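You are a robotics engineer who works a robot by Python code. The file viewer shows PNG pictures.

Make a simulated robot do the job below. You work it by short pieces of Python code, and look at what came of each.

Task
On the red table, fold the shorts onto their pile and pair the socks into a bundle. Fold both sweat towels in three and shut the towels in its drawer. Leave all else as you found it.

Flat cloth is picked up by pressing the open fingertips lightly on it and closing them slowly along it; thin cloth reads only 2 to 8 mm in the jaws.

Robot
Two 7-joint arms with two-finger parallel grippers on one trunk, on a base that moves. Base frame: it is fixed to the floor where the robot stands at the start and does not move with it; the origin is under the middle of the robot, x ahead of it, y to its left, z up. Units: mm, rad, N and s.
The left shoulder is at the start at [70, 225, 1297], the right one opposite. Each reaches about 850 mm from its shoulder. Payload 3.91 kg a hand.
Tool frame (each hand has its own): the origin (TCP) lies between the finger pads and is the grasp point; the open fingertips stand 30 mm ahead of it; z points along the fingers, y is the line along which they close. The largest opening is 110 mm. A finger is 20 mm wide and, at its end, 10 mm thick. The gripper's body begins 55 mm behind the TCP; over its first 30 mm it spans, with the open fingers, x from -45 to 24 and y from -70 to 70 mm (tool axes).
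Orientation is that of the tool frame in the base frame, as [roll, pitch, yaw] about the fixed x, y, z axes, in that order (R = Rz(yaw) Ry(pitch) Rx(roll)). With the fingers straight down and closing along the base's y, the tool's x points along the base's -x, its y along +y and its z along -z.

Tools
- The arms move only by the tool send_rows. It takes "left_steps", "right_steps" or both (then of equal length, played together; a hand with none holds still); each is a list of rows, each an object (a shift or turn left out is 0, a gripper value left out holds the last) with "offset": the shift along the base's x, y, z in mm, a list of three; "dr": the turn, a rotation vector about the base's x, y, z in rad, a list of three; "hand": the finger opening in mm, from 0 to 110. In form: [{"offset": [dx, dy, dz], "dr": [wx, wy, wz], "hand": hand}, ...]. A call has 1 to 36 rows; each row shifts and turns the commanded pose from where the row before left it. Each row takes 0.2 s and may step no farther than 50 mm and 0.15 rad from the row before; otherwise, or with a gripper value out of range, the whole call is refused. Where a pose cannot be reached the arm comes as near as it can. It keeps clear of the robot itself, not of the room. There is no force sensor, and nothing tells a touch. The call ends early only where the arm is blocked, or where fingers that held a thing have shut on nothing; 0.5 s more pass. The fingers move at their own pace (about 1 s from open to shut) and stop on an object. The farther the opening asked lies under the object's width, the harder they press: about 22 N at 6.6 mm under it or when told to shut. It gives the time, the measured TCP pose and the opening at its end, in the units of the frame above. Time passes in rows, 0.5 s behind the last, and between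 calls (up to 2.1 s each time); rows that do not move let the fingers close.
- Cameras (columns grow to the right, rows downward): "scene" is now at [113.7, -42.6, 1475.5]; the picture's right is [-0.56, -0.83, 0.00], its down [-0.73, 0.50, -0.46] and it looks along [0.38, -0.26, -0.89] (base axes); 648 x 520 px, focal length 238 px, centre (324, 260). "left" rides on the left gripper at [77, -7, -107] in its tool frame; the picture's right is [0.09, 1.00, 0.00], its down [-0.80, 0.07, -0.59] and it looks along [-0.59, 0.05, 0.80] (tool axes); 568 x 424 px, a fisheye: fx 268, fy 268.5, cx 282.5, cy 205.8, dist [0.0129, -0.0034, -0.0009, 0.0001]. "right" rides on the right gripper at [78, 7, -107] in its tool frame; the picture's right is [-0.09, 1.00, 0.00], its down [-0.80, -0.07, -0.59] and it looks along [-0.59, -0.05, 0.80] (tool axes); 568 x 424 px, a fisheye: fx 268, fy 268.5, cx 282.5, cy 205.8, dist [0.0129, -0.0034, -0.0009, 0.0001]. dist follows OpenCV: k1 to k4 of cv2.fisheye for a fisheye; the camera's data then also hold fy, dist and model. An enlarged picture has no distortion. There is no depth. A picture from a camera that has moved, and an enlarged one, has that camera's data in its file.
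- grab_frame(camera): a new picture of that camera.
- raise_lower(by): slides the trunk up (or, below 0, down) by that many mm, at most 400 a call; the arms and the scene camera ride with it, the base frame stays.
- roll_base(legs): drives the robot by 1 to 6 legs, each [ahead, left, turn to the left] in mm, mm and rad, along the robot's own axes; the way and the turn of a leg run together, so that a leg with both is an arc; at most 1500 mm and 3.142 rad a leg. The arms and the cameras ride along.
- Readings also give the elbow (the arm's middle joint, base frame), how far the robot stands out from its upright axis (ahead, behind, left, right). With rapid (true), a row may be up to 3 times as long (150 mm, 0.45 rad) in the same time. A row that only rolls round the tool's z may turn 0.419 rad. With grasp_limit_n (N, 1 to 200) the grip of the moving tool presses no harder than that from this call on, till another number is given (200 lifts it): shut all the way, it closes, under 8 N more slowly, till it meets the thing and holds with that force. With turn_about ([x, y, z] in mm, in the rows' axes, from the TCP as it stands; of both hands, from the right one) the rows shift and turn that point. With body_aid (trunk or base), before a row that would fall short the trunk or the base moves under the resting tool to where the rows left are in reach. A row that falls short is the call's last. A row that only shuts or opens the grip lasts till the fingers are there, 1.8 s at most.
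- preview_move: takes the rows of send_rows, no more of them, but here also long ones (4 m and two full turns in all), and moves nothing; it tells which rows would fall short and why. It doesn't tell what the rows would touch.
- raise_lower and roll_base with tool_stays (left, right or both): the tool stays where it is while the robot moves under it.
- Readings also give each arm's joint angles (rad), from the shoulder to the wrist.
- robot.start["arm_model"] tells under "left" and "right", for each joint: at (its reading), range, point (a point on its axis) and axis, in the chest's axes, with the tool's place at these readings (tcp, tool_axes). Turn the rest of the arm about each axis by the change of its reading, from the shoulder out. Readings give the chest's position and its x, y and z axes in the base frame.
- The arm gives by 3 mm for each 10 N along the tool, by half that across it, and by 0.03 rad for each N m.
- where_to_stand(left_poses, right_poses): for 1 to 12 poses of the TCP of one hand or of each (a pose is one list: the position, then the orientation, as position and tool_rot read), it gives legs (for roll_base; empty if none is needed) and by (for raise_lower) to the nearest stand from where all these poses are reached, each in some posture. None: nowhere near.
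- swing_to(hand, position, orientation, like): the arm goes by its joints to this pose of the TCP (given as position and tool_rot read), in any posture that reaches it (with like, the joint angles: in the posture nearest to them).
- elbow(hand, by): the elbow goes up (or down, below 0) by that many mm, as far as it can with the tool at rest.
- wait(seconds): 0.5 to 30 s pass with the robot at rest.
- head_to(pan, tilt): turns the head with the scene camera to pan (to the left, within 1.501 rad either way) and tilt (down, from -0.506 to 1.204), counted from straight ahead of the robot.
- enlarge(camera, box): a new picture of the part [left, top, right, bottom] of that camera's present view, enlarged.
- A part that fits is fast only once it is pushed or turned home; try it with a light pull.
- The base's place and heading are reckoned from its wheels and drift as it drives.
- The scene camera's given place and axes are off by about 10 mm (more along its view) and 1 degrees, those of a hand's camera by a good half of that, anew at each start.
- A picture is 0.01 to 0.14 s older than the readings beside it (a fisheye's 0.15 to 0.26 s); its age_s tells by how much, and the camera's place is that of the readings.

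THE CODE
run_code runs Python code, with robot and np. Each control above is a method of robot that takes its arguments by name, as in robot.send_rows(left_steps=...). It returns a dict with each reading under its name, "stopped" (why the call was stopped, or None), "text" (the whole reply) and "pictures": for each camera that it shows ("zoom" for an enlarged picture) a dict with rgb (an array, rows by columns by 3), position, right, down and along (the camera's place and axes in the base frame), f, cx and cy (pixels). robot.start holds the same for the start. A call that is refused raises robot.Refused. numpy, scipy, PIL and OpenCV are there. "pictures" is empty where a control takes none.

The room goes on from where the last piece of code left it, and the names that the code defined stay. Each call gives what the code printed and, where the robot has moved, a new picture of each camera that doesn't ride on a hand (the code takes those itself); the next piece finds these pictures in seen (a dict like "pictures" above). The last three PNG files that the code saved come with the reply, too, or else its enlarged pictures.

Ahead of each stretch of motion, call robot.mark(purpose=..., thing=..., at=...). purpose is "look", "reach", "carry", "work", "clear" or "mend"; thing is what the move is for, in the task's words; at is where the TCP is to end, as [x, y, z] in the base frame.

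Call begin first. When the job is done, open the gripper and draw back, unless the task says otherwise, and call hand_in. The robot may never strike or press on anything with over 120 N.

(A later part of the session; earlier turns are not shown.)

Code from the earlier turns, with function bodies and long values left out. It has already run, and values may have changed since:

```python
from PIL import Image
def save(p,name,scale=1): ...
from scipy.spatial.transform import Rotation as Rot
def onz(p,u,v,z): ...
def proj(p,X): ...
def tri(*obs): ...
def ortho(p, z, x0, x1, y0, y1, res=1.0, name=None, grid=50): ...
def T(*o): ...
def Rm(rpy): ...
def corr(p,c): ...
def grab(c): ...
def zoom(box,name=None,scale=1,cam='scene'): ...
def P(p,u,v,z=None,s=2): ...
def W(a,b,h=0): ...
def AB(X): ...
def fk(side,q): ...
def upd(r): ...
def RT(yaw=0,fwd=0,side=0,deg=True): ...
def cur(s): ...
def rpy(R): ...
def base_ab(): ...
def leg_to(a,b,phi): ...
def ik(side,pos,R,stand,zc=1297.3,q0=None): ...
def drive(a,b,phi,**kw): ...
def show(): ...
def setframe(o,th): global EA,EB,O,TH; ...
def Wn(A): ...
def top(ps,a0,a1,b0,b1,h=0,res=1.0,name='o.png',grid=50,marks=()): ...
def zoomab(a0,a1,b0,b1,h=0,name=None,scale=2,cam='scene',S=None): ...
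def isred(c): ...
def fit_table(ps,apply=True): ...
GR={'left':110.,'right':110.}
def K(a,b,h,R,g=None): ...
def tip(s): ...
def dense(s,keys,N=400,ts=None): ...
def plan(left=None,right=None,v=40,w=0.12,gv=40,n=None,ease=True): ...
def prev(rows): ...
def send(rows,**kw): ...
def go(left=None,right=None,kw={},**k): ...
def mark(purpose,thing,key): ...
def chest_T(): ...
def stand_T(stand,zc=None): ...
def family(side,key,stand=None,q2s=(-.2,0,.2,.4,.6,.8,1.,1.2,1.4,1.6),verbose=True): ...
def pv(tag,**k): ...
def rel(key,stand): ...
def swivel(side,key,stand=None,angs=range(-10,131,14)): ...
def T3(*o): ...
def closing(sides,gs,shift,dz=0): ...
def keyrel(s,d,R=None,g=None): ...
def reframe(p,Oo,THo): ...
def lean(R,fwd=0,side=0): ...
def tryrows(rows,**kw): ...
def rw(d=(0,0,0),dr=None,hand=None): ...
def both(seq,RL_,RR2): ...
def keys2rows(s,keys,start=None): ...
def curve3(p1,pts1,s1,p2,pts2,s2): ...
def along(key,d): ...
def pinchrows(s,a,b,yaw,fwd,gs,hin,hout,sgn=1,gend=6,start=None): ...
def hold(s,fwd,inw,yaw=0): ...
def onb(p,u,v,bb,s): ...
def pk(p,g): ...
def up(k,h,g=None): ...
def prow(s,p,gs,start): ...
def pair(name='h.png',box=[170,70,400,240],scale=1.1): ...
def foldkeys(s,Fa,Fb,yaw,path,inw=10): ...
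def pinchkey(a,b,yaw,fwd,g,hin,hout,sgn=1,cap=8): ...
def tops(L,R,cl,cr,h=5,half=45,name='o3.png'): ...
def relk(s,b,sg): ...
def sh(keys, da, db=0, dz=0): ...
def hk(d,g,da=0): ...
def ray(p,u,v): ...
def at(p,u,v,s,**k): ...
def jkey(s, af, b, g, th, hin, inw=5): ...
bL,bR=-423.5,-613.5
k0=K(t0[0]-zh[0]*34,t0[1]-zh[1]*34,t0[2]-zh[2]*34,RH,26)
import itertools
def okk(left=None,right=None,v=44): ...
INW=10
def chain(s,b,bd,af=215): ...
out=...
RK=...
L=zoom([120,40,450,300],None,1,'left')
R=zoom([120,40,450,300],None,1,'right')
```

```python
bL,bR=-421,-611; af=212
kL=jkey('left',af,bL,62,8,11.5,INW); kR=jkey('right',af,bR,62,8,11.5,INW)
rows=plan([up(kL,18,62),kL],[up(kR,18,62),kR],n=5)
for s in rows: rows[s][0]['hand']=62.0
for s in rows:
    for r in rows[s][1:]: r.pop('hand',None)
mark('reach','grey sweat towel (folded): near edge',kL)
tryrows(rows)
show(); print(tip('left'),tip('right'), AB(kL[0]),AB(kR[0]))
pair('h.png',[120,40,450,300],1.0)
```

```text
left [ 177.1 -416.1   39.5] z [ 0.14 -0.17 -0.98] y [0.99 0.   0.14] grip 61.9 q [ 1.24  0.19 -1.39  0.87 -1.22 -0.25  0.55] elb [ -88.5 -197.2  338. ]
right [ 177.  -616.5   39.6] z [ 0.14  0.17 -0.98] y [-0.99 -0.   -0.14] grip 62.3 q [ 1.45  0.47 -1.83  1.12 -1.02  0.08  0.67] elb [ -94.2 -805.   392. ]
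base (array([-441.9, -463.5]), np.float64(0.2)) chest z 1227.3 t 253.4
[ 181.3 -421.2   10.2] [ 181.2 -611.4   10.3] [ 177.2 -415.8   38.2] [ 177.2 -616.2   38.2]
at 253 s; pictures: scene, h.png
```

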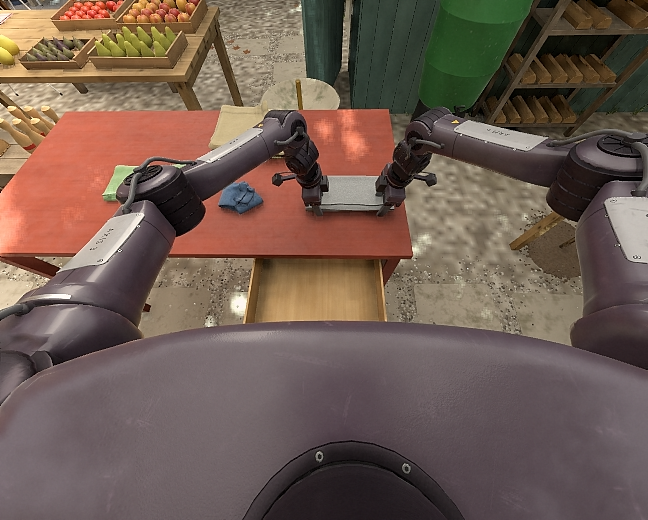

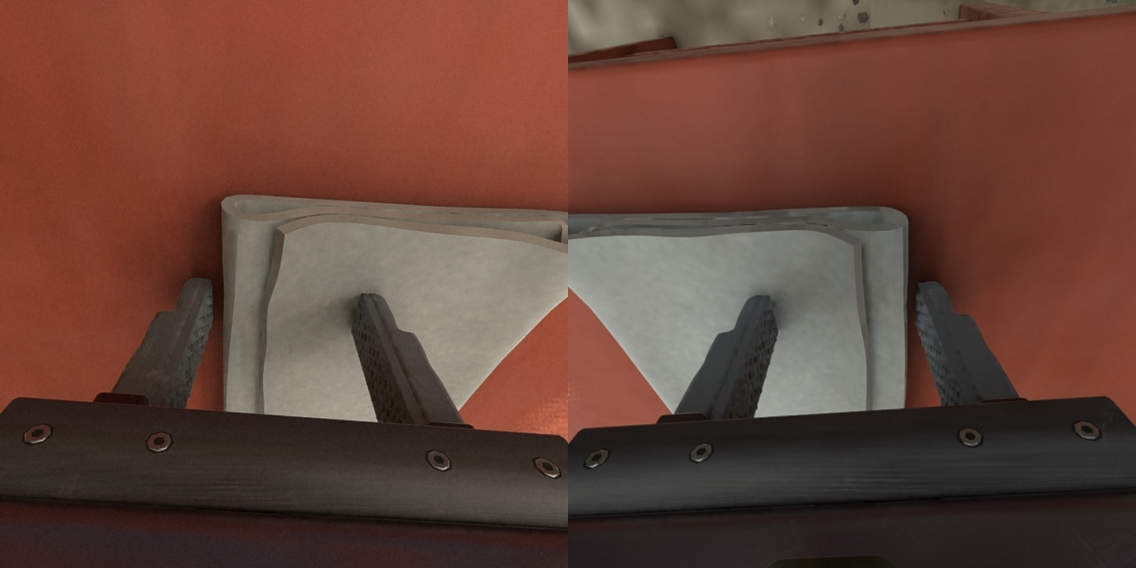

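```python
def krows(start,keys,hands):
    rows=[];p,Rm_=start[0],start[1]
    for k,g in zip(keys,hands):
        r={'offset':np.round(k[0]-p,2).tolist(),'dr':np.round(Rot.from_matrix(k[1]@Rm_.T).as_rotvec(),5).tolist()}
        if g is not None: r['hand']=float(g)
        rows.append(r); p,Rm_=k[0],k[1]
    return rows
GS=[62,55,48,41,34,28,22,20]; THS=[8,8.5,9.5,11,13,15,16,16]; HS=[55,48,41,34,28,22,0,None]
def pinch_rows(s,af,b,start,hin=10.5):
    ks=[jkey(s,af,b,g,t,hin,INW) for g,t in zip(GS,THS)]
    return krows(start,ks,HS)+[rw()],ks[-1]
rl,eL=pinch_rows('left',af,bL,kL); rr,eR=pinch_rows('right',af,bR,kR)
mark('reach','grey sweat towel (folded): pinch the near edge',eL)
tryrows({'left_steps':rl,'right_steps':rr})
show(); print(tip('left'),tip('right'))
pair('h.png',[120,40,450,300],1.0)
Z=zoomab(80,380,-720,-320,10,'g1.png')
```

```text
left [ 193.5 -416.7   40.4] z [ 0.27 -0.18 -0.94] y [ 0.96 -0.    0.28] grip 14.8 q [ 1.22  0.26 -1.41  0.99 -1.08 -0.33  0.53] elb [ -93.8 -177.8  331. ]
right [ 192.9 -615.6   40.2] z [ 0.28  0.17 -0.95] y [-0.96 -0.   -0.28] grip 11.8 q [ 1.46  0.52 -1.86  1.2  -0.88 -0.02  0.68] elb [-100.8 -817.9  393. ]
base (array([-442. , -463.5]), np.float64(0.2)) chest z 1226.2 t 255.7
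[ 201.7 -422.1   12.1] [ 201.2 -610.4   11.8]
at 256 s; pictures: scene, h.png, g1.png
```

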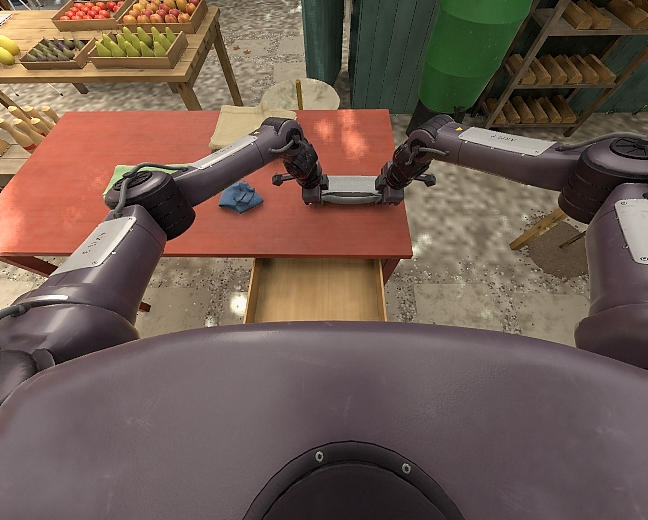

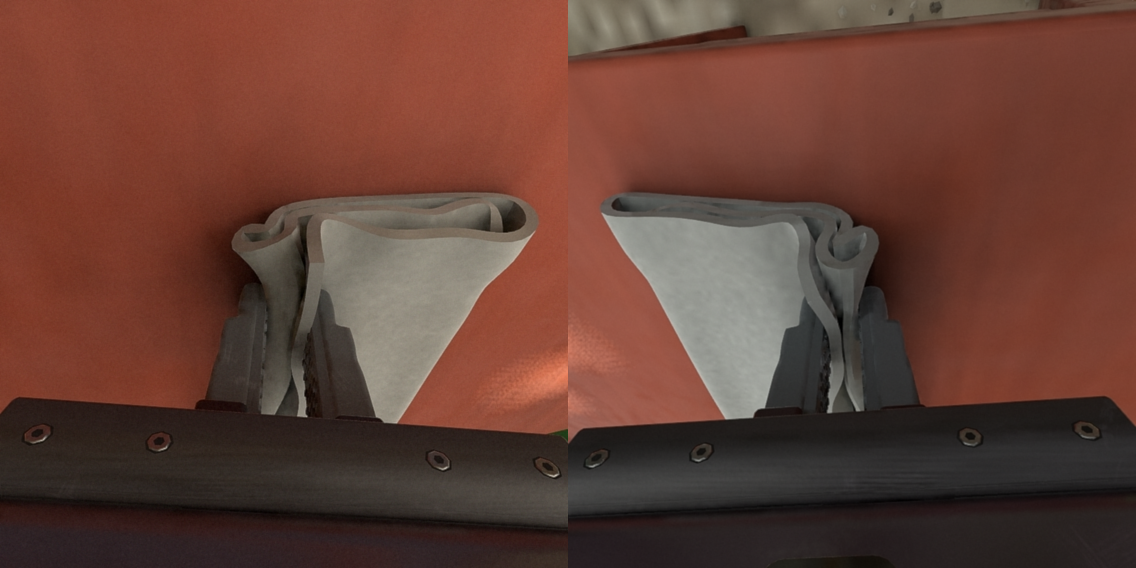

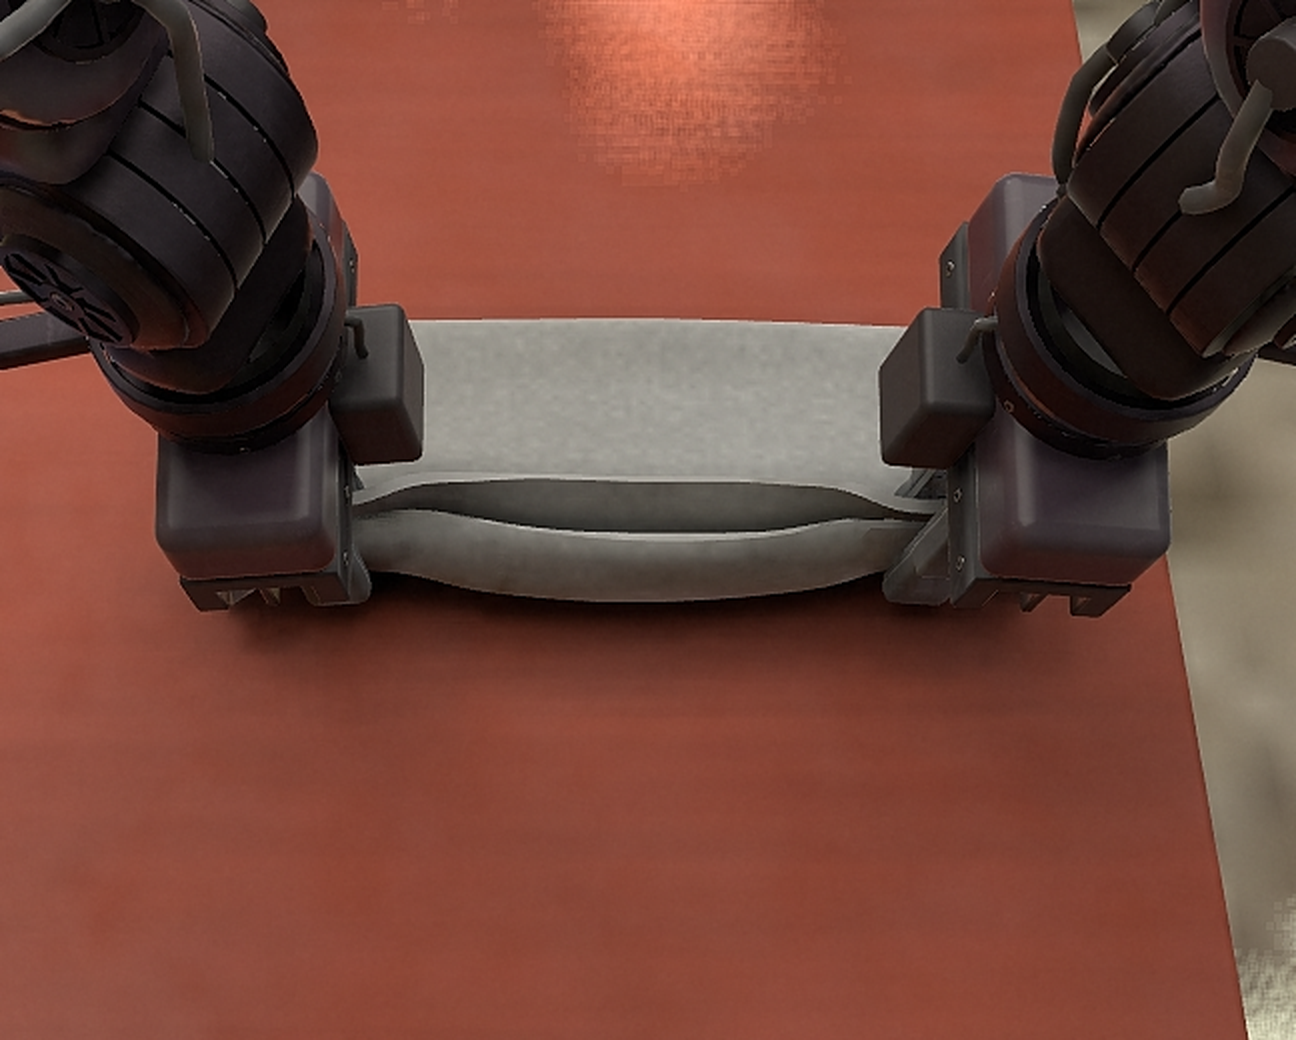

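```python
dL,dR=-320.5,-510.5
def carry(s,b,bd):
    return [K(203,b,50,hold(s,18,INW)),K(188,b,105,hold(s,21,INW)),K(130,(3*b+bd)/4,140,hold(s,24,INW)),K(10,(b+5*bd)/6,142,hold(s,26,INW)),K(-75,bd,120,hold(s,26,INW))]
cl,cr=carry('left',bL,dL),carry('right',bR,dR)
mark('carry','grey sweat towel (folded): into the drawer',K(-140,dL,-90,hold('left',12,INW)))
tryrows(plan(cl,cr,v=28))
show(); print(tip('left'),tip('right'))
pair('h.png',[120,20,450,300],1.0)
Z=zoomab(-220,150,-680,-150,0,'g1.png')
```

```text
left [ -87.3 -313.8  143.9] z [ 0.43 -0.17 -0.89] y [0.9  0.   0.43] grip 13.3 q [ 1.22  1.09 -1.43  2.52 -1.31 -0.64  1.25] elb [-225.5   19.9  380. ]
right [ -87.1 -515.7  144.9] z [ 0.43  0.17 -0.89] y [-0.9   0.   -0.43] grip 10.6 q [ 1.7   0.53 -1.88  2.4  -1.26 -0.58  1.79] elb [-101.4 -820.9  461. ]
base (array([-441.9, -463.5]), np.float64(0.2)) chest z 1228.1 t 259.6
[ -74.5 -318.9  117.3] [ -74.4 -510.5  118.3]
at 262 s; pictures: scene, h.png, g1.png
```

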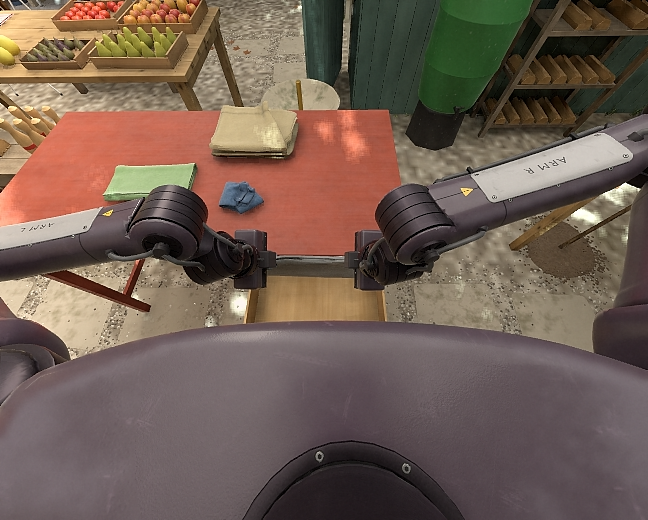

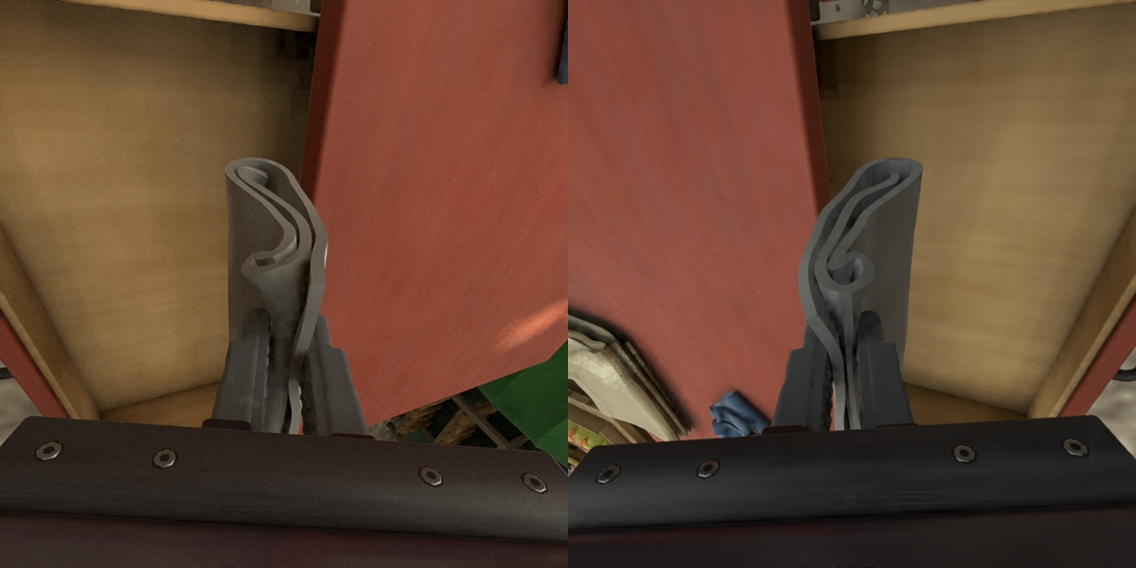

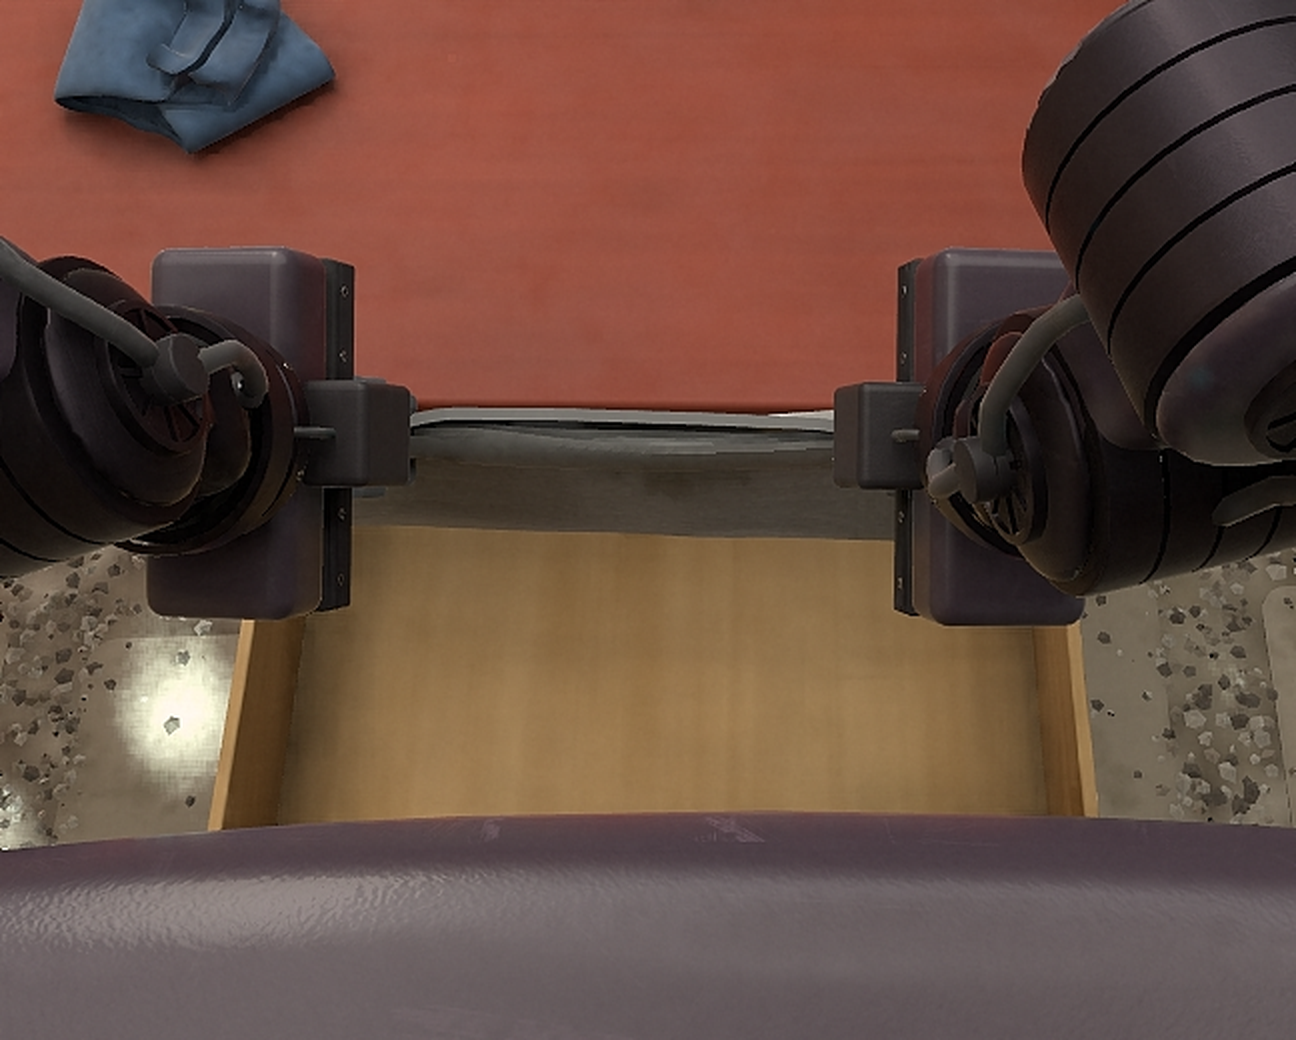

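```python
L=zoom([120,20,450,300],None,1,'left'); R=zoom([120,20,450,300],None,1,'right')
print('left end bottom',at(L,252,159,1,b=-277),'bulge',at(L,325,240,1,b=-277),'crease',at(L,245,268,1,b=-277))
print('right end bottom',at(R,897-568,158,1,b=-554),'bulge',at(R,799-568,270,1,b=-554))
print('floor corner far right (Lcam)',at(L,102,412,1,b=-605),at(L,102,412,1,a=-211),' far left (Rcam)',at(R,1028-568,413,1,b=-226),at(R,1028-568,413,1,a=-211))
print('table edge',at(L,325,100,1,h=0),at(R,812-568,100,1,h=0))
Lw=zoom([130,180,260,310],'l.png',1.5,'left'); Rw=zoom([310,180,440,310],'r.png',1.5,'right')
```

```text
left end bottom [ -52.6 -277.    19.3] bulge [ -63.2 -277.   120.3] crease [ -98.6 -277.   131.5]
right end bottom [ -63.1 -554.    14.2] bulge [ -73.  -554.   142.4]
floor corner far right (Lcam) [-211.1 -605.  -112.1] [-211.  -604.6 -111.7]  far left (Rcam) [-215.8 -226.  -114.3] [-211.  -247.7  -95. ]
table edge [   1.1 -252.4    0. ] [  -4.3 -579.7   -0. ]
at 262 s; pictures: l.png, r.png
```

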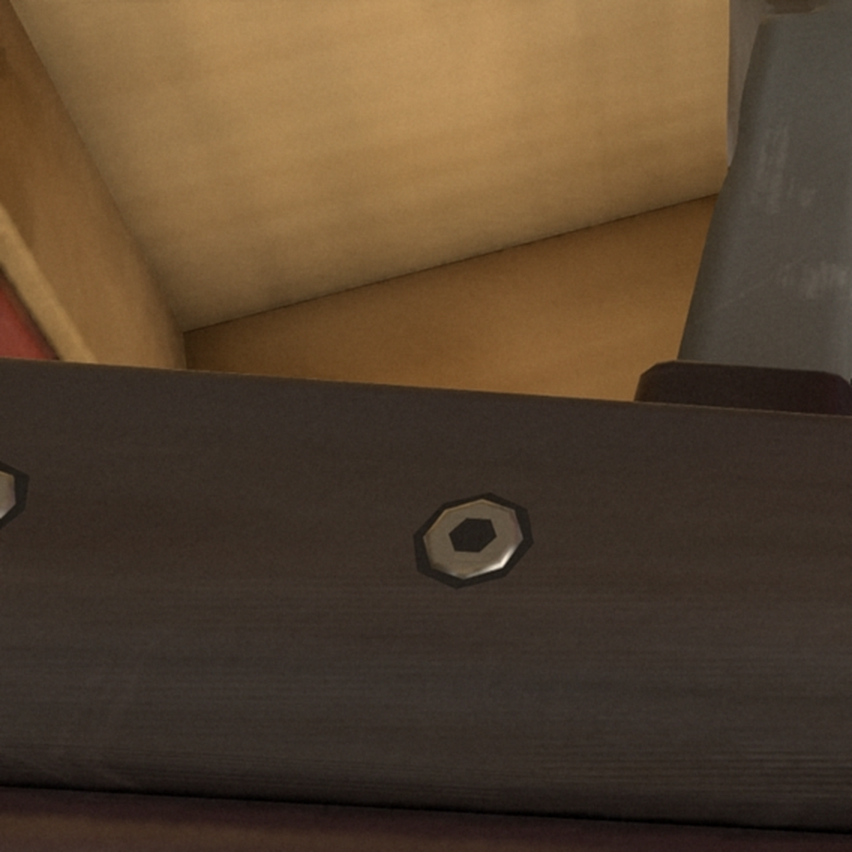

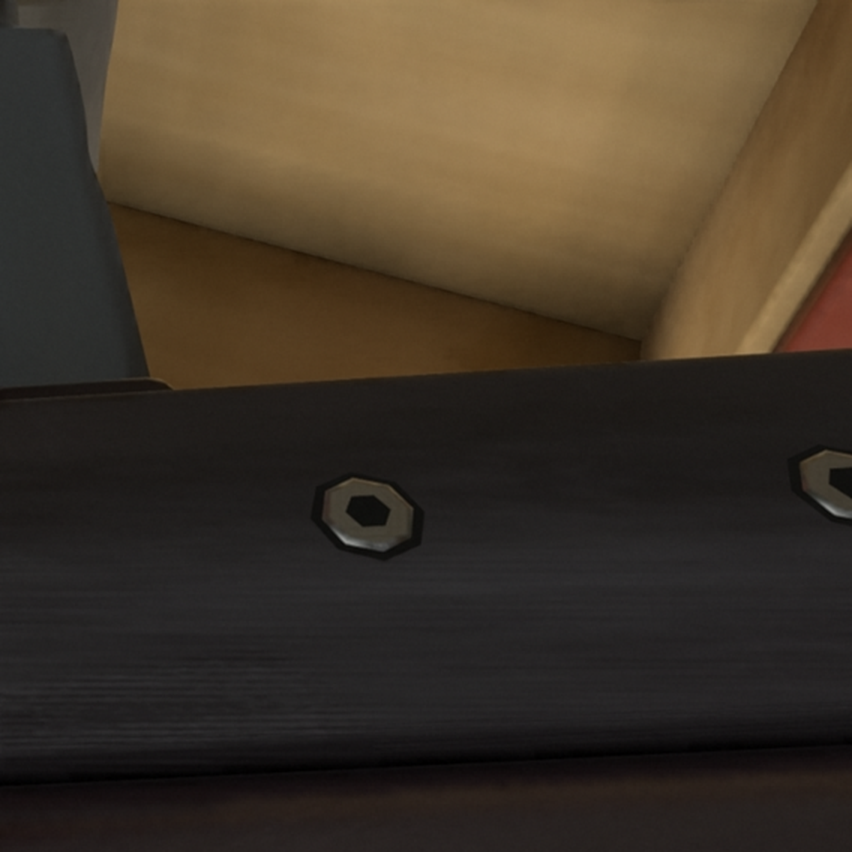

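```python
def lay(s,b,dh=0,da=0):
    return [K(a+da,b,h+dh,hold(s,t,INW)) for a,h,t in [(-55,70,26),(-39,12,26),(-41,-10,26),(-66,-28,25),(-92,-50,22),(-108,-72,18),(-116,-87,15)]]
ll,lr=lay('left',dL),lay('right',dR)
tryrows(plan(ll,lr,v=20))
show(); print(tip('left'),tip('right'))
pair('h.png',[120,20,450,300],1.0)
Z=zoomab(-220,150,-680,-150,0,'g1.png')
```

```text
left [-123.4 -315.9  -58.2] z [ 0.26 -0.17 -0.95] y [0.97 0.   0.26] grip 13.3 q [ 0.81  1.01 -1.72  2.08 -0.56 -0.75  0.56] elb [-247.4    7.   308. ]
right [-124.3 -515.7  -58.3] z [ 0.26  0.17 -0.95] y [-0.97  0.   -0.26] grip 10.6 q [ 1.29  0.48 -2.22  1.99 -0.64 -0.75  1.23] elb [-109.7 -811.1  343. ]
base (array([-441.9, -463.5]), np.float64(0.2)) chest z 1228.3 t 265.6
[-115.7 -321.1  -86.7] [-116.6 -510.6  -86.8]
at 266 s; pictures: scene, h.png, g1.png
```

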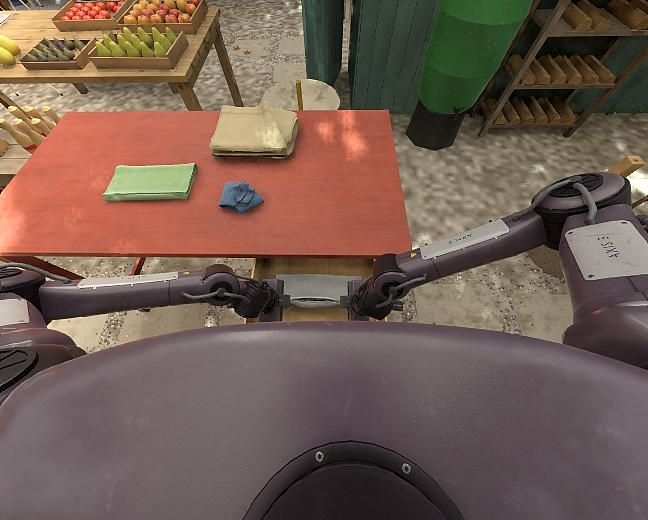

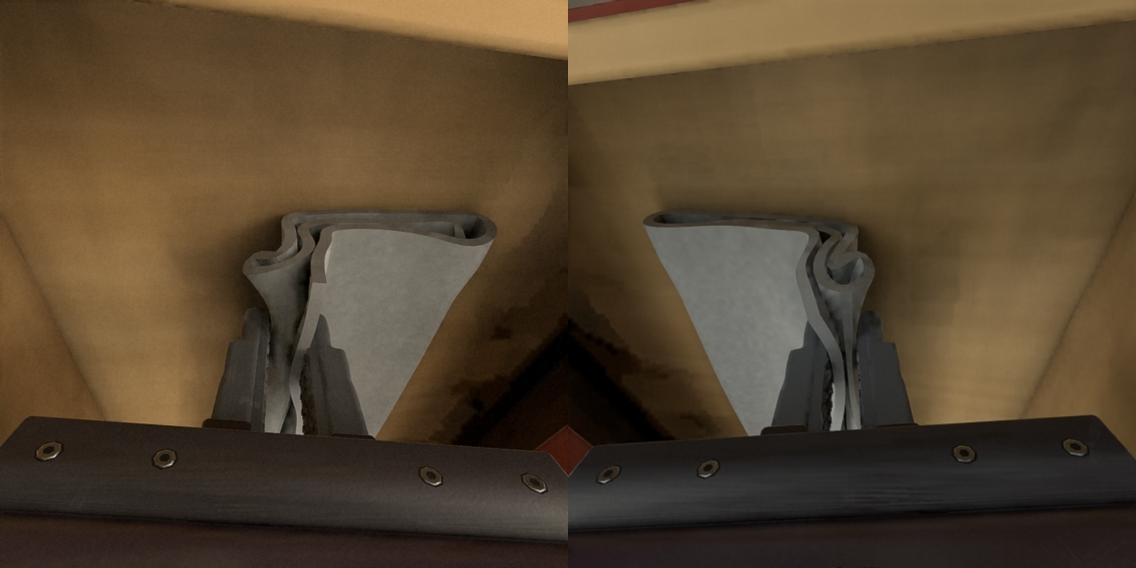

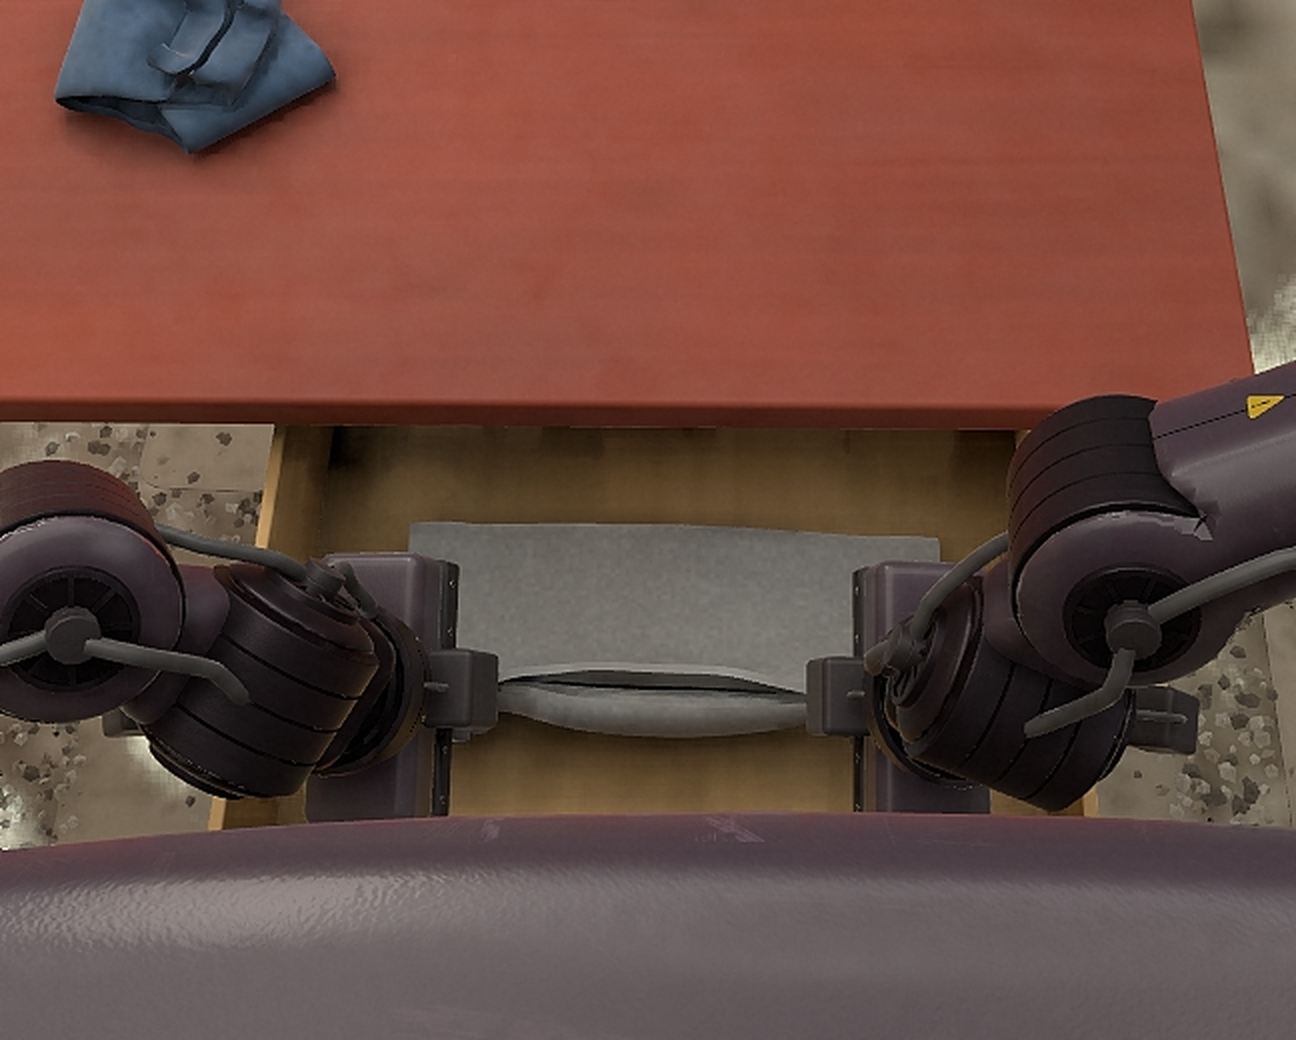

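```python
mark('clear','grey sweat towel (folded): let go',K(-145,dL,-50,hold('left',15,INW)))
r0=[rw((-2,0,2),hand=52),rw((-5,0,4)),rw((-7,0,5)),rw((-8,0,7)),rw((-6,0,9)),rw((-2,0,9))]
tryrows({'left_steps':r0,'right_steps':r0})
show(); print(tip('left'),tip('right'))
pair('h.png',[120,20,450,300],1.0)
Z=zoomab(-220,150,-680,-150,0,'g1.png')
```

```text
left [-153.3 -315.8  -22. ] z [ 0.26 -0.17 -0.95] y [0.97 0.01 0.26] grip 52.4 q [ 0.81  1.09 -1.7   2.24 -0.63 -0.82  0.64] elb [-262.1   20.1  322. ]
right [-153.6 -516.9  -22.9] z [ 0.26  0.17 -0.95] y [-0.96  0.01 -0.27] grip 51.7 q [ 1.3   0.52 -2.16  2.14 -0.79 -0.83  1.36] elb [-111.2 -818.9  348. ]
base (array([-441.9, -463.5]), np.float64(0.2)) chest z 1228.3 t 267.9
[-145.6 -321.1  -50.5] [-145.7 -511.8  -51.4]
at 268 s; pictures: scene, h.png, g1.png
```

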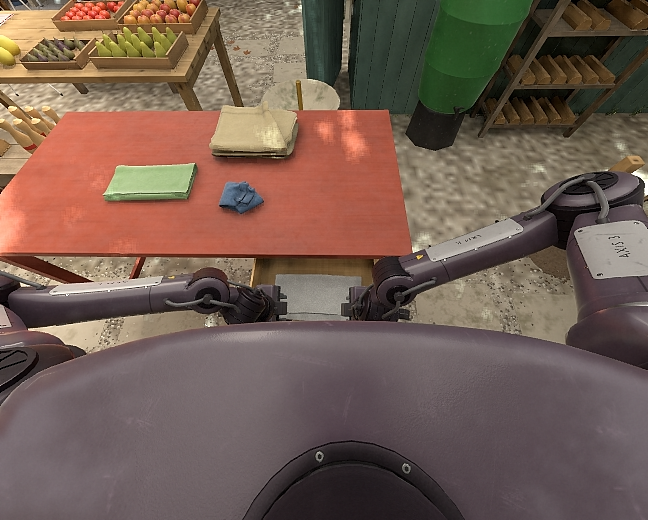

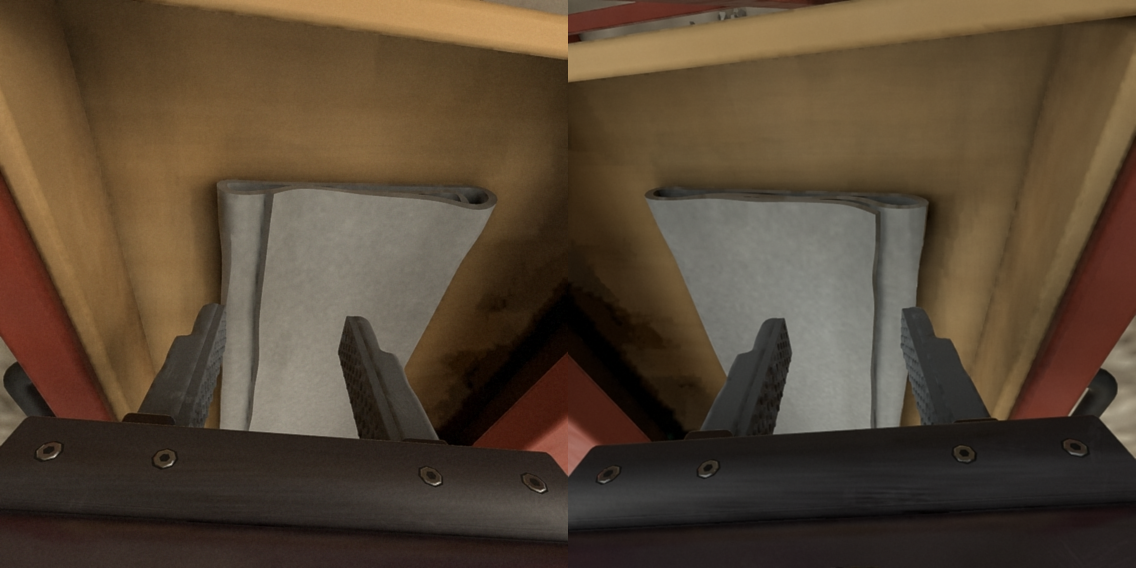

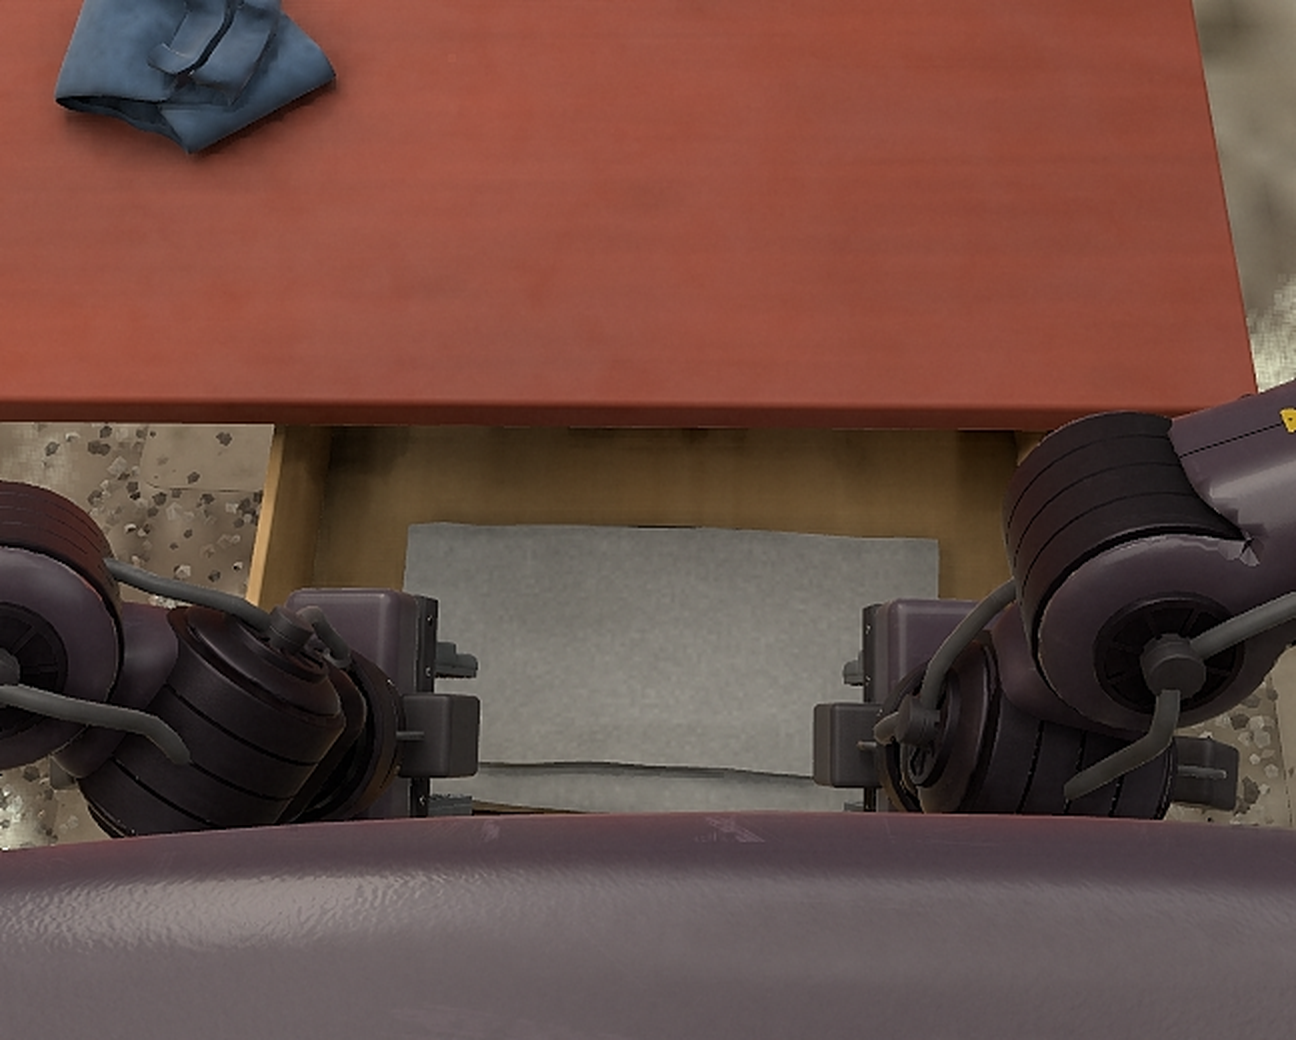

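```python
L=zoom([120,20,450,300],None,1,'left'); R=zoom([120,20,450,300],None,1,'right')
top([L],-230,20,-420,-210,h=-100,res=0.5,name='o1.png'); top([R],-230,20,-620,-410,h=-100,res=0.5,name='o2.png')
Image.fromarray(np.hstack([np.array(Image.open('o1.png').convert('RGB')),np.array(Image.open('o2.png').convert('RGB'))])).save('o3.png')
Zg=zoomab(150,410,-20,350,10,'g1.png')
top([Zg],150,410,-20,350,h=12,res=0.5,name='o.png')
```

```text
at 268 s; pictures: o3.png, g1.png, o.png
```

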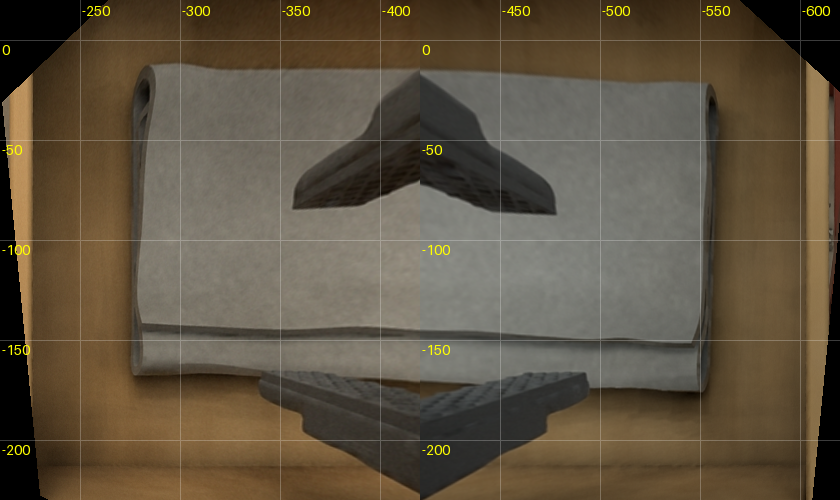

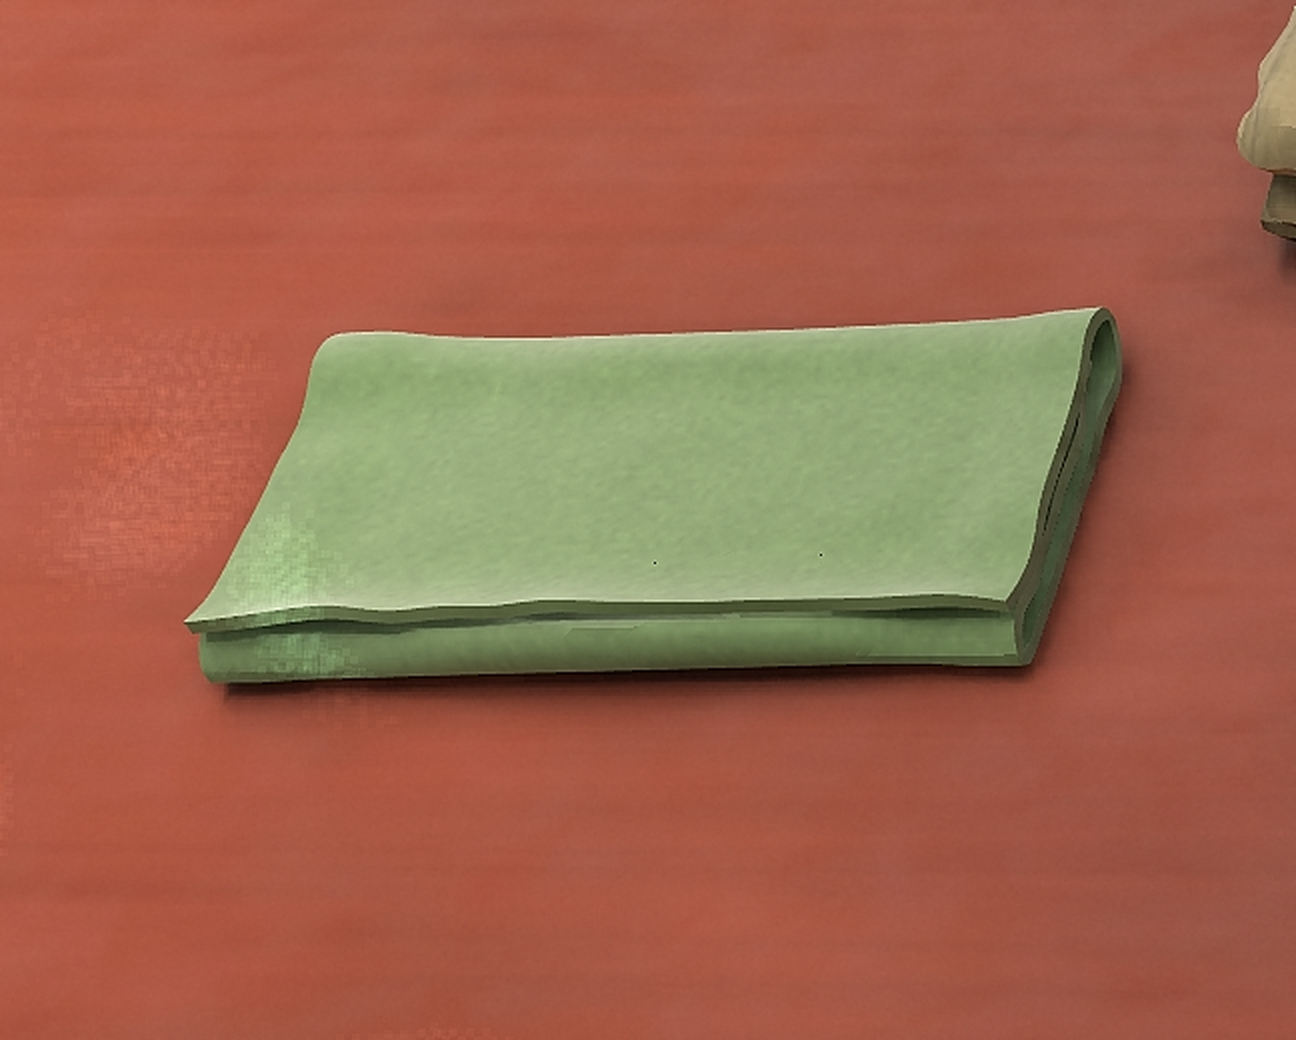

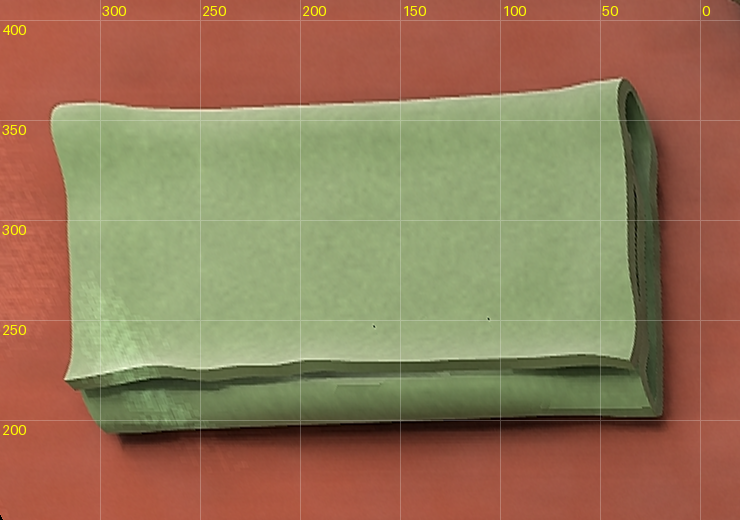

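```python
def rise(s,b): return [K(-125,b,0,hold(s,16,INW),56),K(-50,b,62,hold(s,16,INW),62),K(40,b,85,hold(s,14,INW),62)]
mark('reach','green sweat towel (folded)',W(228,261,45))
tryrows(plan(rise('left',dL),rise('right',dR),v=40))
print(tip('left'),tip('right'))
drive(-400,118,0)
S=grab('scene');Za=zoomab(0,740,200,740);Zb=zoomab(0,740,-740,-100)
print(fit_table([S,Za,Zb]))
show(); print(tip('left'),tip('right'))
Zg=zoomab(150,410,-20,350,10,'g1.png')
top([Zg],150,410,-20,350,h=12,res=0.5,name='o.png')
```

```text
[  39.9 -320.8   85. ] [  40.2 -510.1   85.1]
drive None (array([-402.5,  128. ]), np.float64(0.6))
table shift [-2.45560e+00  1.60621e+01  1.01000e-02] [(102, 92, 0.3), (94, 94, 0.5), (39, 31, -0.4), (51, 51, -0.2)]
[-2.45559802e+00  1.60621436e+01  1.01062558e-02]
left [ 74.3 257.1 113.8] z [ 0.24 -0.17 -0.96] y [ 0.97 -0.01  0.24] grip 60.4 q [ 1.26  0.86 -1.4   1.94 -1.3  -0.33  0.95] elb [-129.6  554.7  369. ]
right [ 73.8  57.6 113.4] z [ 0.24  0.17 -0.96] y [-0.97  0.   -0.24] grip 60.8 q [ 1.63  0.56 -1.85  1.89 -1.09 -0.22  1.27] elb [ -64.5 -255.2  441. ]
base (array([-398.9,  115.9]), np.float64(0.1)) chest z 1227.5 t 273.6
[ 81.5 252.1  85.1] [80.9 62.8 84.7]
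at 274 s; pictures: scene, g1.png, o.png
```

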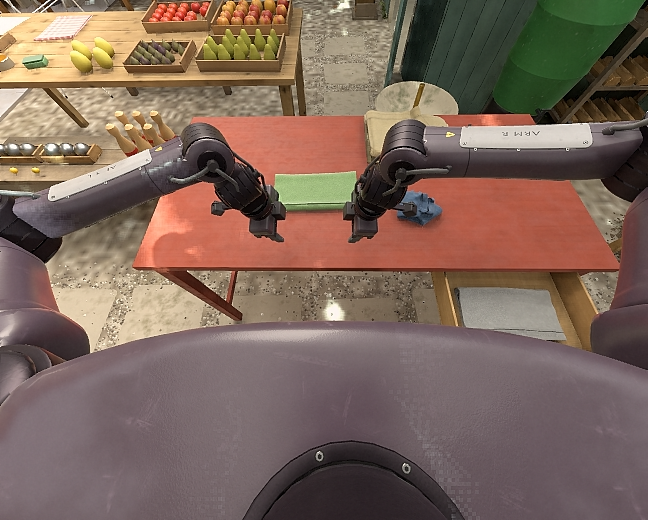

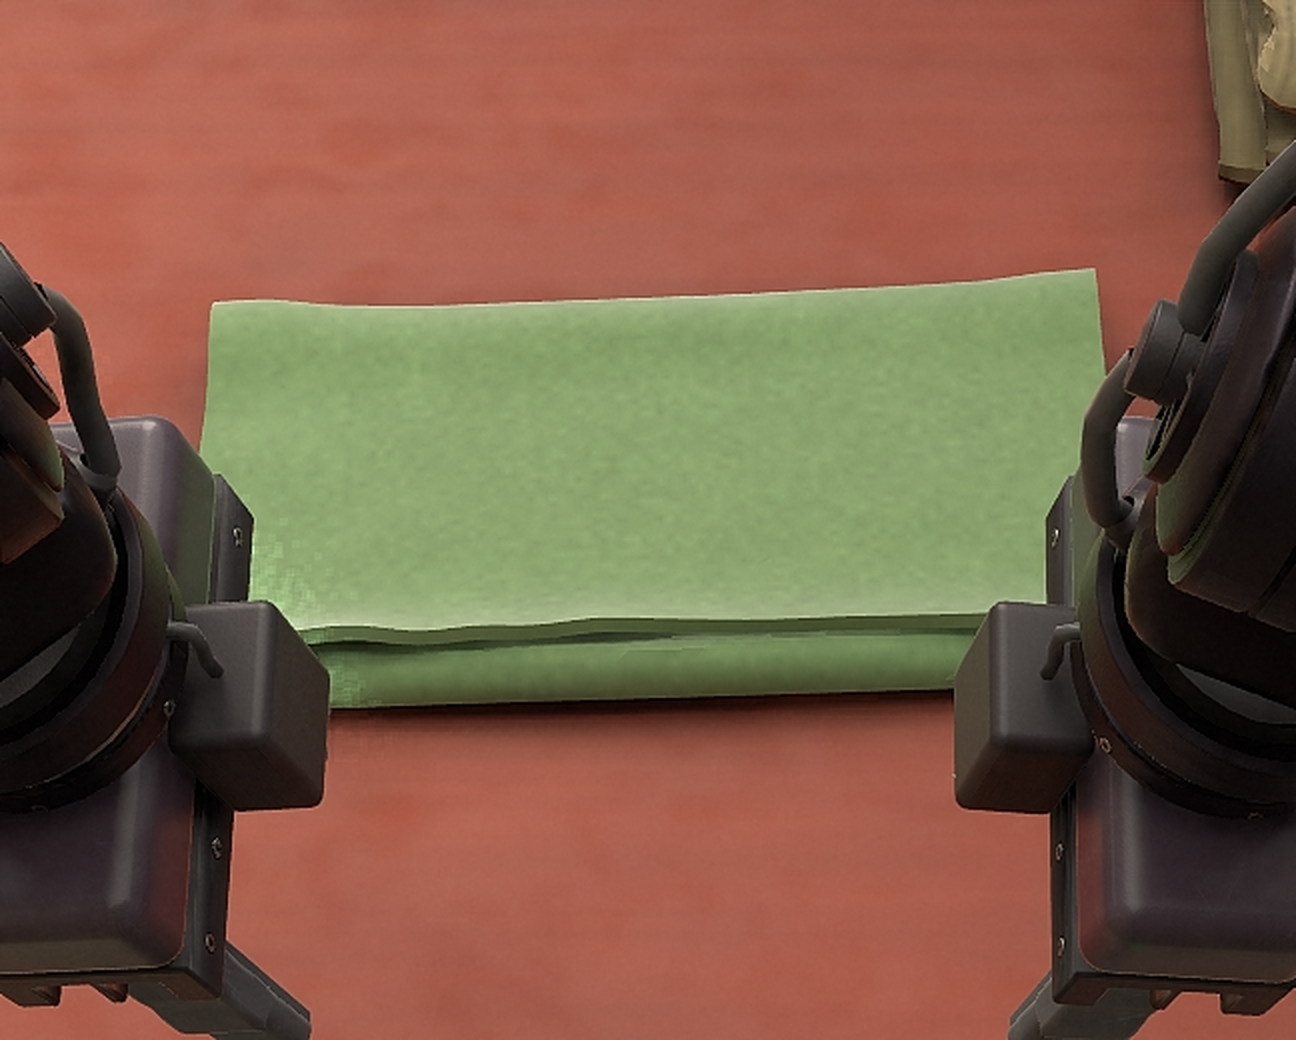

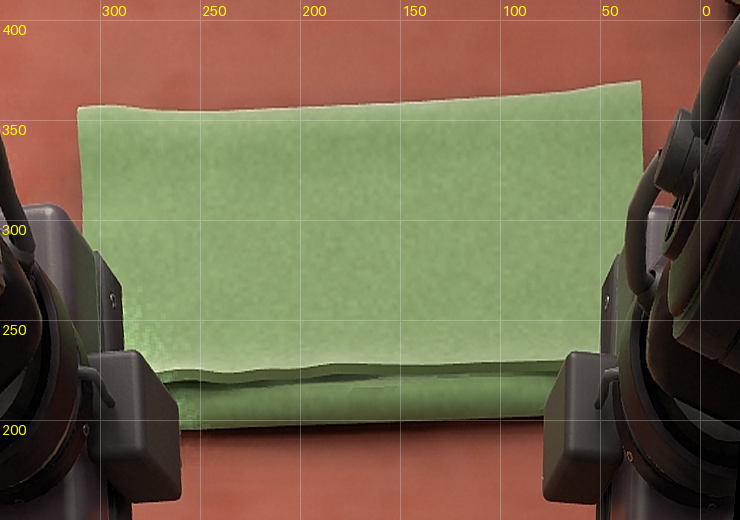

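```python
bL,bR=261.5,71.5
kL=jkey('left',255,bL,62,8,11.5,INW); kR=jkey('right',262,bR,62,8,11.5,INW)
LK=[K(180,259,72,hold('left',10,INW),62),up(kL,36,62)]; RK=[K(186,69,72,hold('right',10,INW),62),up(kR,36,62)]
mark('reach','green sweat towel (folded): near edge',kL)
tryrows(plan(LK,RK,v=34))
show(); print(tip('left'),tip('right'))
L=zoom([120,40,450,300],None,1,'left'); R=zoom([120,40,450,300],None,1,'right')
tops(L,R,(228,268),(233,65),h=14,half=60,name='o3.png')
Image.fromarray(np.hstack([L['rgb'],R['rgb']])).save('h.png')
```

```text
left [220.5 268.4  73.7] z [ 0.14 -0.18 -0.97] y [ 0.99 -0.    0.14] grip 60.4 q [ 1.32  0.49 -1.44  1.09 -1.25 -0.12  0.52] elb [-64.1 463.2 365. ]
right [227.8  66.8  74. ] z [ 0.13  0.18 -0.98] y [-0.99 -0.   -0.14] grip 60.8 q [ 1.54  0.2  -1.91  1.   -1.03  0.17  0.86] elb [ -30.3 -151.1  417. ]
base (array([-398.8,  116.1]), np.float64(0.1)) chest z 1228.1 t 275.8
[224.7 263.   44.5] [231.8  72.1  44.7]
at 276 s; pictures: scene, o2.png, o3.png, h.png
```

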